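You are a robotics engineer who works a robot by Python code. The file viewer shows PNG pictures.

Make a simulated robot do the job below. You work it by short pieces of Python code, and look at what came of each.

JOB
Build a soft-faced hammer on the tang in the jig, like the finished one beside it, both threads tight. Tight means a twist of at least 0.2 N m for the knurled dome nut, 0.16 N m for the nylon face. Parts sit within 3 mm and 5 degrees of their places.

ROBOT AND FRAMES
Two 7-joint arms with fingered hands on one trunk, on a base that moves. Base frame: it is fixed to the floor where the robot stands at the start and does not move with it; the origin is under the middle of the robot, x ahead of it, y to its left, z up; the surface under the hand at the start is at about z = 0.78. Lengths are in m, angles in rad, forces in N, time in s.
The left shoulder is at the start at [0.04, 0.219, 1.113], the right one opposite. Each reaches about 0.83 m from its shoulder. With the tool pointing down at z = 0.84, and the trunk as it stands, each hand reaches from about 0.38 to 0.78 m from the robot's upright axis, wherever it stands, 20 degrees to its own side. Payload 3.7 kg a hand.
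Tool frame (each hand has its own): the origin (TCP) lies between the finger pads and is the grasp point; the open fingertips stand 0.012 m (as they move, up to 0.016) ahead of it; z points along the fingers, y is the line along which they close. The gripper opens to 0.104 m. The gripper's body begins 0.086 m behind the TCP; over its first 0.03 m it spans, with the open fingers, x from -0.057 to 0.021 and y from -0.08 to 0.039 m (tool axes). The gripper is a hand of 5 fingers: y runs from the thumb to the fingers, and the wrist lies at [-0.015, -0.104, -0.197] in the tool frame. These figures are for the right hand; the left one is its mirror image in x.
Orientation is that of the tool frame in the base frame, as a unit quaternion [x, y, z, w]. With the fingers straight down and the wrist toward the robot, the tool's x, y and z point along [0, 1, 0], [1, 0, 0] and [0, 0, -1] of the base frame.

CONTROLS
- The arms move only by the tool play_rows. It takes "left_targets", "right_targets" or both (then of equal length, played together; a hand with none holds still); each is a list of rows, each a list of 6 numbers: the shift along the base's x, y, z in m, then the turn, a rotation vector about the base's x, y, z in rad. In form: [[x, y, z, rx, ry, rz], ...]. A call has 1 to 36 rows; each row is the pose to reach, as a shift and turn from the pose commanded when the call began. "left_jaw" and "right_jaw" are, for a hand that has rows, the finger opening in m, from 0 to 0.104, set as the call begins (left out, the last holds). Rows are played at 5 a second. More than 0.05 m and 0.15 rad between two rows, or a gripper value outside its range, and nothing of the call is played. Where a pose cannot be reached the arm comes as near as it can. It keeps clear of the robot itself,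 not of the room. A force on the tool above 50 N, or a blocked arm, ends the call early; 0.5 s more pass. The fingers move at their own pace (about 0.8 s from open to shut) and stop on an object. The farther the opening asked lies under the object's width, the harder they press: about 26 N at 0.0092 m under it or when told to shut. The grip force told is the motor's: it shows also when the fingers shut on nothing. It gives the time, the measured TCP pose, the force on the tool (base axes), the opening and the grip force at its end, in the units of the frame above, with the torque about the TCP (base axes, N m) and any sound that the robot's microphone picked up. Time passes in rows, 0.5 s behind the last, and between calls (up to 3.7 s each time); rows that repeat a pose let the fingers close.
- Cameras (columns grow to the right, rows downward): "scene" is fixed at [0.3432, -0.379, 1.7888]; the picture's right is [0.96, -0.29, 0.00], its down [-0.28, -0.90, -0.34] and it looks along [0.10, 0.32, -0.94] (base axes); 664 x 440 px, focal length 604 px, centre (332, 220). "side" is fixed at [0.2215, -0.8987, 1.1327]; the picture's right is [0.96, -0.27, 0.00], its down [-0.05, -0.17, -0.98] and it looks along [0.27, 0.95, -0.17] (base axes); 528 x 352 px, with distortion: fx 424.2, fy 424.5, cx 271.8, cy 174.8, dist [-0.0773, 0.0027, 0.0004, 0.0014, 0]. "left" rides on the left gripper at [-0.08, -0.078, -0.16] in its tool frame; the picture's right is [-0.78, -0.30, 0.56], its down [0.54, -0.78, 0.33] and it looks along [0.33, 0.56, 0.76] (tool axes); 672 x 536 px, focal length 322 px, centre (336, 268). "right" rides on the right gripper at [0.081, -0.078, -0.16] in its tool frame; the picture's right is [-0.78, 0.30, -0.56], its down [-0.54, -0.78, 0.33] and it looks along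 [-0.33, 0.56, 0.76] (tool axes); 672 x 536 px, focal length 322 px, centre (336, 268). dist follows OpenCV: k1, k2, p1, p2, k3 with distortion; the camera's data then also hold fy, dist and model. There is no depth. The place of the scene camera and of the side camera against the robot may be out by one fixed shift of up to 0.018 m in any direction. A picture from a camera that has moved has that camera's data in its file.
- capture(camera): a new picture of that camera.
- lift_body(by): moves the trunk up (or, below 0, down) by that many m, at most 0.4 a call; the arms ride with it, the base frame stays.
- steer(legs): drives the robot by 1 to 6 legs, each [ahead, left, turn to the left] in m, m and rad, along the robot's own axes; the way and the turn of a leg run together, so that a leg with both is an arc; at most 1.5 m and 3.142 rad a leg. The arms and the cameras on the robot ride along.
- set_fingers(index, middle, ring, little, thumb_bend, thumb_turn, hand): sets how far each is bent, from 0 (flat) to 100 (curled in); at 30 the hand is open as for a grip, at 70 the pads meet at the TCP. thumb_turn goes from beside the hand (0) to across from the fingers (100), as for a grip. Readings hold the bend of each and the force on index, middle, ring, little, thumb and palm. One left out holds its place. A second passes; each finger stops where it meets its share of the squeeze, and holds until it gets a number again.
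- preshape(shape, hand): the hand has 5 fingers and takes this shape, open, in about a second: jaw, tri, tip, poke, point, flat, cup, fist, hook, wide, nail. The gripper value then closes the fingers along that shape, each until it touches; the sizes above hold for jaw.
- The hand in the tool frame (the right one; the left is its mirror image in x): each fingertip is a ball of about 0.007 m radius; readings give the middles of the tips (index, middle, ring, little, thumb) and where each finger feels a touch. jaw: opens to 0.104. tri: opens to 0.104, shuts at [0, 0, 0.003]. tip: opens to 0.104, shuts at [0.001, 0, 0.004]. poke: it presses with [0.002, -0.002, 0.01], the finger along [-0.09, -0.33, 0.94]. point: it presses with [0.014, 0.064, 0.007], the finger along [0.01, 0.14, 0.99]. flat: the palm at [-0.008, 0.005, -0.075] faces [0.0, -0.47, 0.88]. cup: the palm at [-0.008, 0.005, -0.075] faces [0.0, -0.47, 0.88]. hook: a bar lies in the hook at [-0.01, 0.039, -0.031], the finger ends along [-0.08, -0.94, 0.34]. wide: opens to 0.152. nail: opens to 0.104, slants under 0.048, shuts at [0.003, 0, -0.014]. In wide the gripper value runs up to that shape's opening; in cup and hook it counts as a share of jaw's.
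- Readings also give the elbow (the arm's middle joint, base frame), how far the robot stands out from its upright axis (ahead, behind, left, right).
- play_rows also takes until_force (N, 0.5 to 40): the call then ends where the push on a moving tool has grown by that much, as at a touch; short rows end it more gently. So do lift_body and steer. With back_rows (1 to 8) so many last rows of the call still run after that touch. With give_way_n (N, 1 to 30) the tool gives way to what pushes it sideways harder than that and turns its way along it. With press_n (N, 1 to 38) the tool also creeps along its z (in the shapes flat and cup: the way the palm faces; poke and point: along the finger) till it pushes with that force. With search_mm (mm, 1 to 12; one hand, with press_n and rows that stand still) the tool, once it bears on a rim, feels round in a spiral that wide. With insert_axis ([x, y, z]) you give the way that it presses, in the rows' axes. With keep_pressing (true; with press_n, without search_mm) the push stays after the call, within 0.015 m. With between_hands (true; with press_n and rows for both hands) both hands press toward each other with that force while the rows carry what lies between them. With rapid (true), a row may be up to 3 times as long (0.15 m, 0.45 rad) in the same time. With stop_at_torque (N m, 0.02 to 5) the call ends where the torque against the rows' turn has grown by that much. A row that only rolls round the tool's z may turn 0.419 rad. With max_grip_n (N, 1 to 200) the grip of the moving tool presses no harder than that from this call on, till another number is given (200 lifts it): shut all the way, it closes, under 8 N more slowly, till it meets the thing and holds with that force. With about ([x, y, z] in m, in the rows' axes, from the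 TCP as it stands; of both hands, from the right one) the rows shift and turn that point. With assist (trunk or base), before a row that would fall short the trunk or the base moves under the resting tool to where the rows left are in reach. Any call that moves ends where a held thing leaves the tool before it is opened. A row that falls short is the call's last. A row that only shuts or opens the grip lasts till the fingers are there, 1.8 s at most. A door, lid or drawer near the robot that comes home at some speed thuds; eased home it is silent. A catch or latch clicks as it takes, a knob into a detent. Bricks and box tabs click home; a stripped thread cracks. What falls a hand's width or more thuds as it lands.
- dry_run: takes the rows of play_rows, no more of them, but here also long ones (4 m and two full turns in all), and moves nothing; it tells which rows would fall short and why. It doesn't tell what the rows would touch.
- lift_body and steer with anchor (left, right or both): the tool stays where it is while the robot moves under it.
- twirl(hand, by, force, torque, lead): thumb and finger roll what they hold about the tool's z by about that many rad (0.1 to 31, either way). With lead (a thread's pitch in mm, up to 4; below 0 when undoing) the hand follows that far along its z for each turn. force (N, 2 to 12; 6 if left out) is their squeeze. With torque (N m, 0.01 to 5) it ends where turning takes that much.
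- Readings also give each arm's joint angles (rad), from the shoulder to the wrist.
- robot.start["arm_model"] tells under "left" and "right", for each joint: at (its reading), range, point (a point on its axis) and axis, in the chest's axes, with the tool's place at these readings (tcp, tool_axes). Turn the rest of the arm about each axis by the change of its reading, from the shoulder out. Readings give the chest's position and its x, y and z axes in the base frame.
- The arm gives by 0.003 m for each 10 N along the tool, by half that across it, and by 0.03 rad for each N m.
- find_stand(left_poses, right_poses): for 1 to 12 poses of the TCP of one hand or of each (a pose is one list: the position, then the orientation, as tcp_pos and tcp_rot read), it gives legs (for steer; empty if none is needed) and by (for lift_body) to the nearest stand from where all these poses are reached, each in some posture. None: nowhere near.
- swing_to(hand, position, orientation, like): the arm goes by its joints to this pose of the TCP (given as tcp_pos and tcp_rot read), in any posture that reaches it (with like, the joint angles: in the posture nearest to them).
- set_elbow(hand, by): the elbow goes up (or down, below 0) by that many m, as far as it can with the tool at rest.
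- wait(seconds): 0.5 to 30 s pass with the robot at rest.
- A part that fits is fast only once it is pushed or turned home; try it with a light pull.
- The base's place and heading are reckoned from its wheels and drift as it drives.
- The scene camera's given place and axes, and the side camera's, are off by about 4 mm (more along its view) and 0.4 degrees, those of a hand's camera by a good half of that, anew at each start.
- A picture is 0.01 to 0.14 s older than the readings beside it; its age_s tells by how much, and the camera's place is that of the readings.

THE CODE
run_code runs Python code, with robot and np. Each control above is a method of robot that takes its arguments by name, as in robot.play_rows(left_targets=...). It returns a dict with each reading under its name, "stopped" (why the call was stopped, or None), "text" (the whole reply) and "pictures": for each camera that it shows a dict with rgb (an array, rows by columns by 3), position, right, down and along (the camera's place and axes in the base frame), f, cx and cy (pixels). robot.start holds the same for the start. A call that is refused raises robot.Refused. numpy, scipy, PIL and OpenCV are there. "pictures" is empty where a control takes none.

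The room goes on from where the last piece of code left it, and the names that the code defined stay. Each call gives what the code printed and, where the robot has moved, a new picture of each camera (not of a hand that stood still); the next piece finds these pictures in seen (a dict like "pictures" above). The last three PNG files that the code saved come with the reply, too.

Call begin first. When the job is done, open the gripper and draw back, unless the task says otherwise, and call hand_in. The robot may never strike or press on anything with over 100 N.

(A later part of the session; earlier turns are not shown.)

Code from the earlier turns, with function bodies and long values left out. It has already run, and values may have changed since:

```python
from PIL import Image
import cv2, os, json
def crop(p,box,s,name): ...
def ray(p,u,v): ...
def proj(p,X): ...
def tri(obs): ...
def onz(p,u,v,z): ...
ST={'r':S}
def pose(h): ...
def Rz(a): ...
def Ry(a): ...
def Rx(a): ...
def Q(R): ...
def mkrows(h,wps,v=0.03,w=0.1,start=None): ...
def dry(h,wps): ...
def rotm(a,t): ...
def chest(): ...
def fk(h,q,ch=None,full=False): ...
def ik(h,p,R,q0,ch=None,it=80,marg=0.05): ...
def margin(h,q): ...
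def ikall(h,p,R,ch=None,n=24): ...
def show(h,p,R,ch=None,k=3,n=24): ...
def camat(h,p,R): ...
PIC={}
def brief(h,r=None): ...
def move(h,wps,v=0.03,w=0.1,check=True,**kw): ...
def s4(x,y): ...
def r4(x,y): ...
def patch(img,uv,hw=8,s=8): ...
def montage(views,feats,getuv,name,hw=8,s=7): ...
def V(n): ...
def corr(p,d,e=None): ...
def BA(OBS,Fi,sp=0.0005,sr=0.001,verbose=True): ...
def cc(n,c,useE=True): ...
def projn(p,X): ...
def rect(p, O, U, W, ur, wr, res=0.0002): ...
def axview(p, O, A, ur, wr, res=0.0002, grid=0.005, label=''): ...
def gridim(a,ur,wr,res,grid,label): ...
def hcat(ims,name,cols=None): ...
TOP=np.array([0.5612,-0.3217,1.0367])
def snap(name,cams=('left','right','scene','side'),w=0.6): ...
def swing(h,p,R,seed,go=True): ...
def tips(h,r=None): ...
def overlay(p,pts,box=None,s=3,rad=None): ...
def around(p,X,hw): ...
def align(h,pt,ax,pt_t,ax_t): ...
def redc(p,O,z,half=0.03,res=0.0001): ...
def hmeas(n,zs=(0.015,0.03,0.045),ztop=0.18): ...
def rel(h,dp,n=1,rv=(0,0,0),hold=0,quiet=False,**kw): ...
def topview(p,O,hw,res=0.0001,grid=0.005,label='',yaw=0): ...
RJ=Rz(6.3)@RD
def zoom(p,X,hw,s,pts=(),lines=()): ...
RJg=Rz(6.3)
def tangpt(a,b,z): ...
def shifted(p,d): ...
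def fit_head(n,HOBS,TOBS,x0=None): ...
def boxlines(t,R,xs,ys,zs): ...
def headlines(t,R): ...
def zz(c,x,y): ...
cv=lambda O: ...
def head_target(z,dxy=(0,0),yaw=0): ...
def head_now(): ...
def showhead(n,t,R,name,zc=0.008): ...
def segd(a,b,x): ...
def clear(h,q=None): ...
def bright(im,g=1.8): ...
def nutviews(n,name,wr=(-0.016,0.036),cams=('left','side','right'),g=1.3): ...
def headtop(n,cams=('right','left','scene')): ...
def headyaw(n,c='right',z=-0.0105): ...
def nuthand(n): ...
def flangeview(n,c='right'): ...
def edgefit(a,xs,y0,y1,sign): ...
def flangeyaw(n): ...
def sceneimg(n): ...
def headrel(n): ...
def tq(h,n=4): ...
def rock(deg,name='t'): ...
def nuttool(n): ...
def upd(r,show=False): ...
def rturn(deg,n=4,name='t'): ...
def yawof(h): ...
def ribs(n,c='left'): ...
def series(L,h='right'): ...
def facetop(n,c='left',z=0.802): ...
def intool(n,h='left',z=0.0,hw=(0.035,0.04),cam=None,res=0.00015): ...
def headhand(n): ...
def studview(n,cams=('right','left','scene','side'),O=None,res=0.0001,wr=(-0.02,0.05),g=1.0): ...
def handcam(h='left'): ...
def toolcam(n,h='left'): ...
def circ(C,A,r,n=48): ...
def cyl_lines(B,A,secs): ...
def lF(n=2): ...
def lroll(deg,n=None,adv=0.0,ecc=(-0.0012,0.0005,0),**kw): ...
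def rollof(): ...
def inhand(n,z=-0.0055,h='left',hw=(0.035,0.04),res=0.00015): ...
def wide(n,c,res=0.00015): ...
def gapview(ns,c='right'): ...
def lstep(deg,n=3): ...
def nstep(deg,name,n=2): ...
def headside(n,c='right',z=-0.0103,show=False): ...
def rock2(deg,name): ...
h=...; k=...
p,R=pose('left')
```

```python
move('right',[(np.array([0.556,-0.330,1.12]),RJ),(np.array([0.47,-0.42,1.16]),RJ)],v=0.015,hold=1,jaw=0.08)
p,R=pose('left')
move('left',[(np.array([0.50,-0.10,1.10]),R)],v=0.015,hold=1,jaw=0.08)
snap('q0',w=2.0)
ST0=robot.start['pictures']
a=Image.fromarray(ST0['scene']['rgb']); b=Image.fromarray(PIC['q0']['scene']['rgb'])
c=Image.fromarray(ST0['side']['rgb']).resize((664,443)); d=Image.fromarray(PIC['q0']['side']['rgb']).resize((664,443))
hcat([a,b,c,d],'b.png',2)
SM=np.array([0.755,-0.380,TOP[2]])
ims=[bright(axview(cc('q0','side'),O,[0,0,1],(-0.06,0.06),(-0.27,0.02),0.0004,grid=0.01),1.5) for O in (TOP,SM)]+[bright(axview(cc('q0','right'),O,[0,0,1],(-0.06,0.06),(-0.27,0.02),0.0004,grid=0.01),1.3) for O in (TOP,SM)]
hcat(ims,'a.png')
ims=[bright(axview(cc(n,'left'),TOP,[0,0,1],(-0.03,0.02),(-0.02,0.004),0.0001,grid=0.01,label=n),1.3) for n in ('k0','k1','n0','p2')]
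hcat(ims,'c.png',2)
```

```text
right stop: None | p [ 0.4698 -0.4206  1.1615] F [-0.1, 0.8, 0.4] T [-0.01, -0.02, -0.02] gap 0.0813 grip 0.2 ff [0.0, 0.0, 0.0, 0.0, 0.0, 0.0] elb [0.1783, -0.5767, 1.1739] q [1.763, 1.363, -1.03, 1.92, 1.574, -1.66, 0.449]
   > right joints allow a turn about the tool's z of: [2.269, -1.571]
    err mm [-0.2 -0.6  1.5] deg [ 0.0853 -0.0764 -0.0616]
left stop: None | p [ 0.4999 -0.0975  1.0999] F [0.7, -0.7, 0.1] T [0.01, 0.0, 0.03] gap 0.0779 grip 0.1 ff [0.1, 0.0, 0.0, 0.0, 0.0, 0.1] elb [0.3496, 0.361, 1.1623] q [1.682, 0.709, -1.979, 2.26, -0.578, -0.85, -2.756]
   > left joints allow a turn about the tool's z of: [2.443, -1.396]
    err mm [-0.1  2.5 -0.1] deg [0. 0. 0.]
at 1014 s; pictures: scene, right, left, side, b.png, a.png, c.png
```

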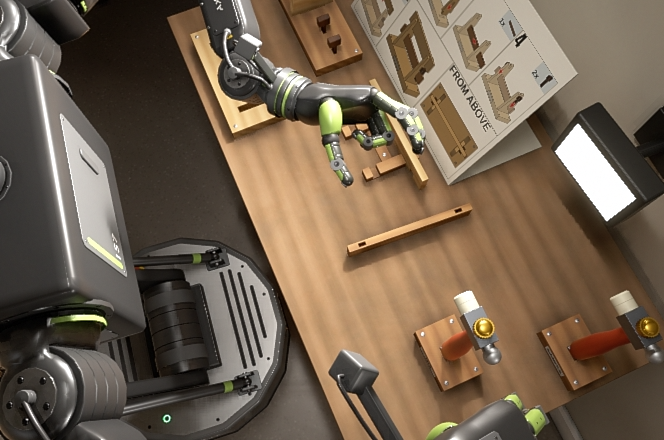

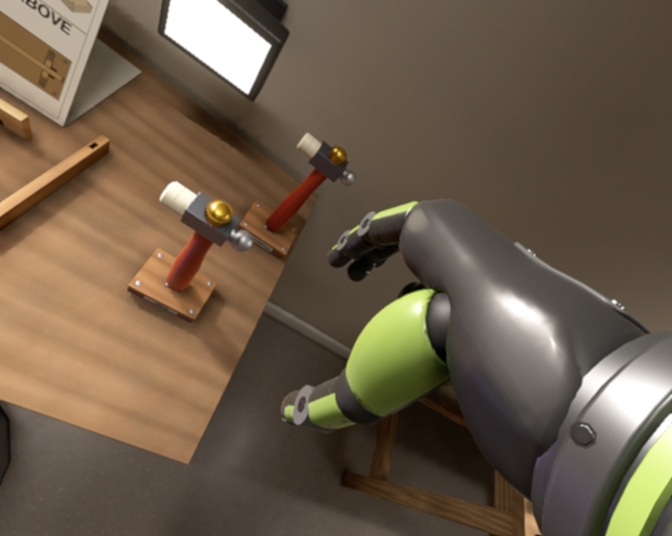

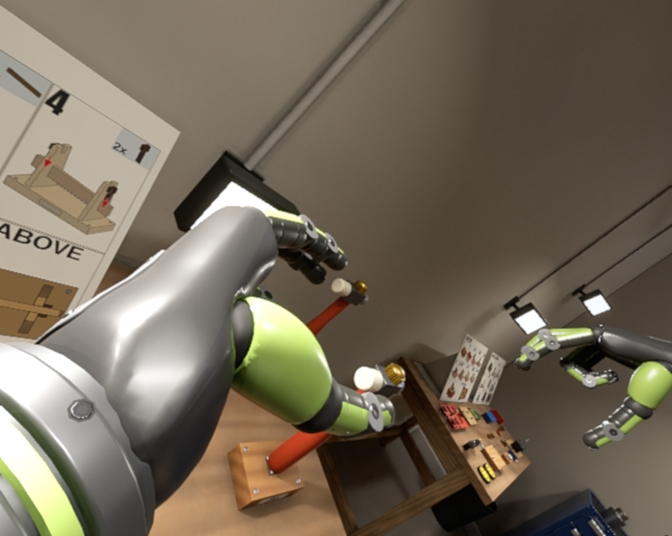

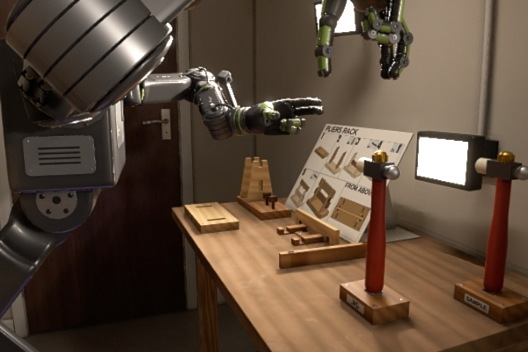

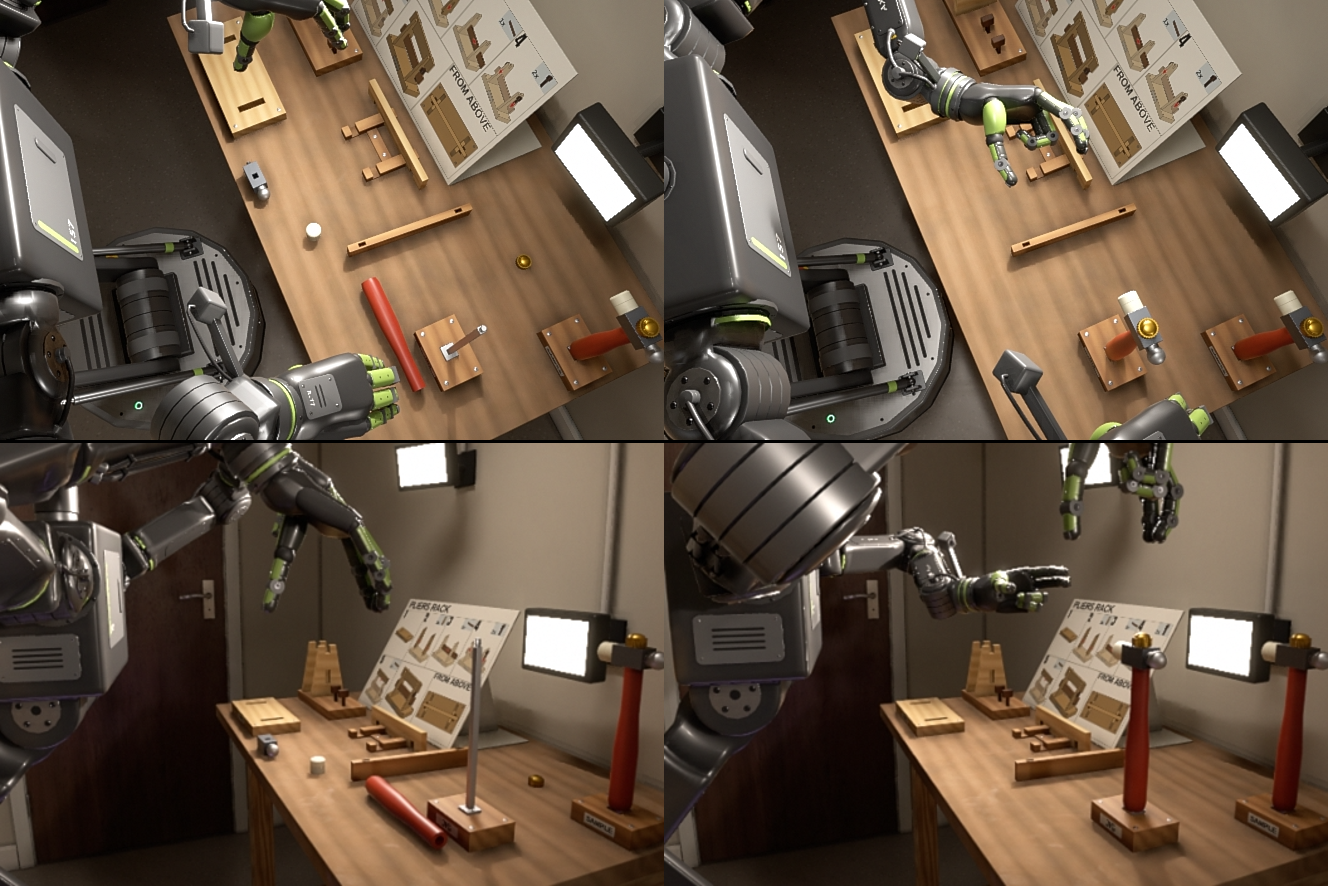

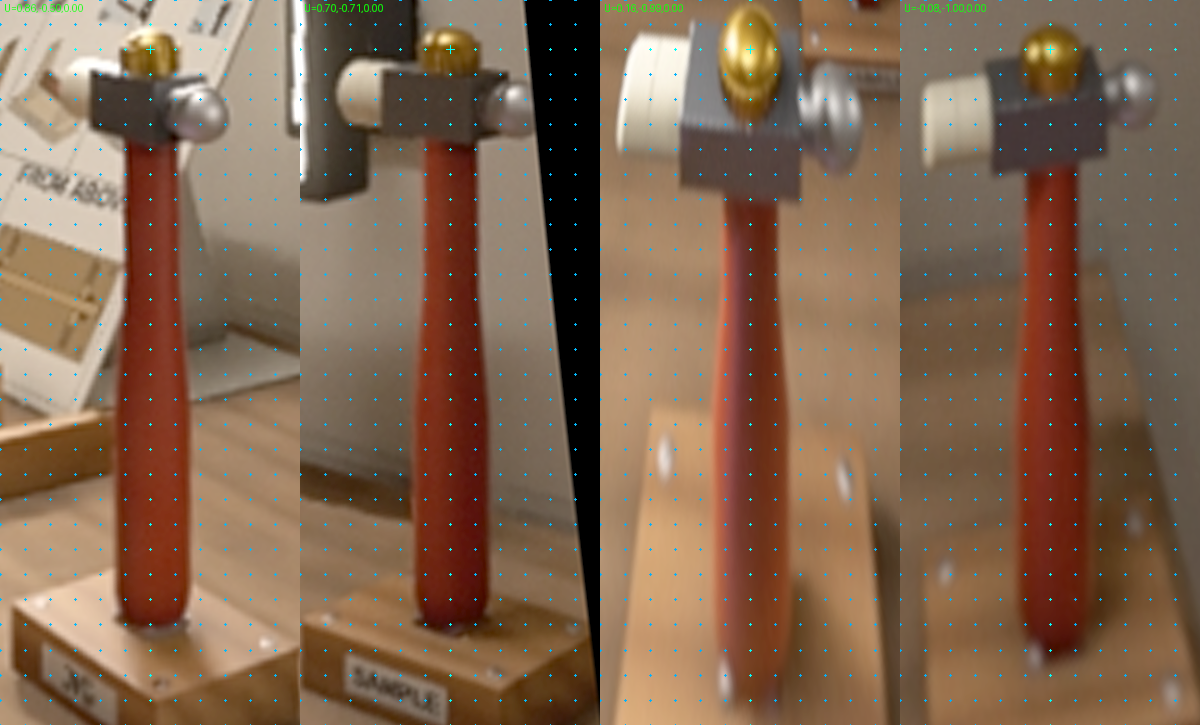

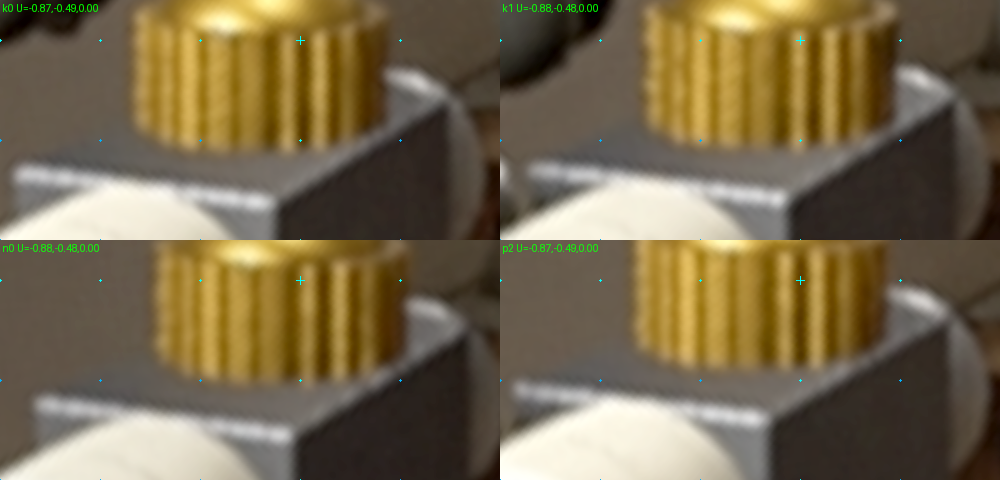

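Request:
hand_in()

```text
Handed in.
```

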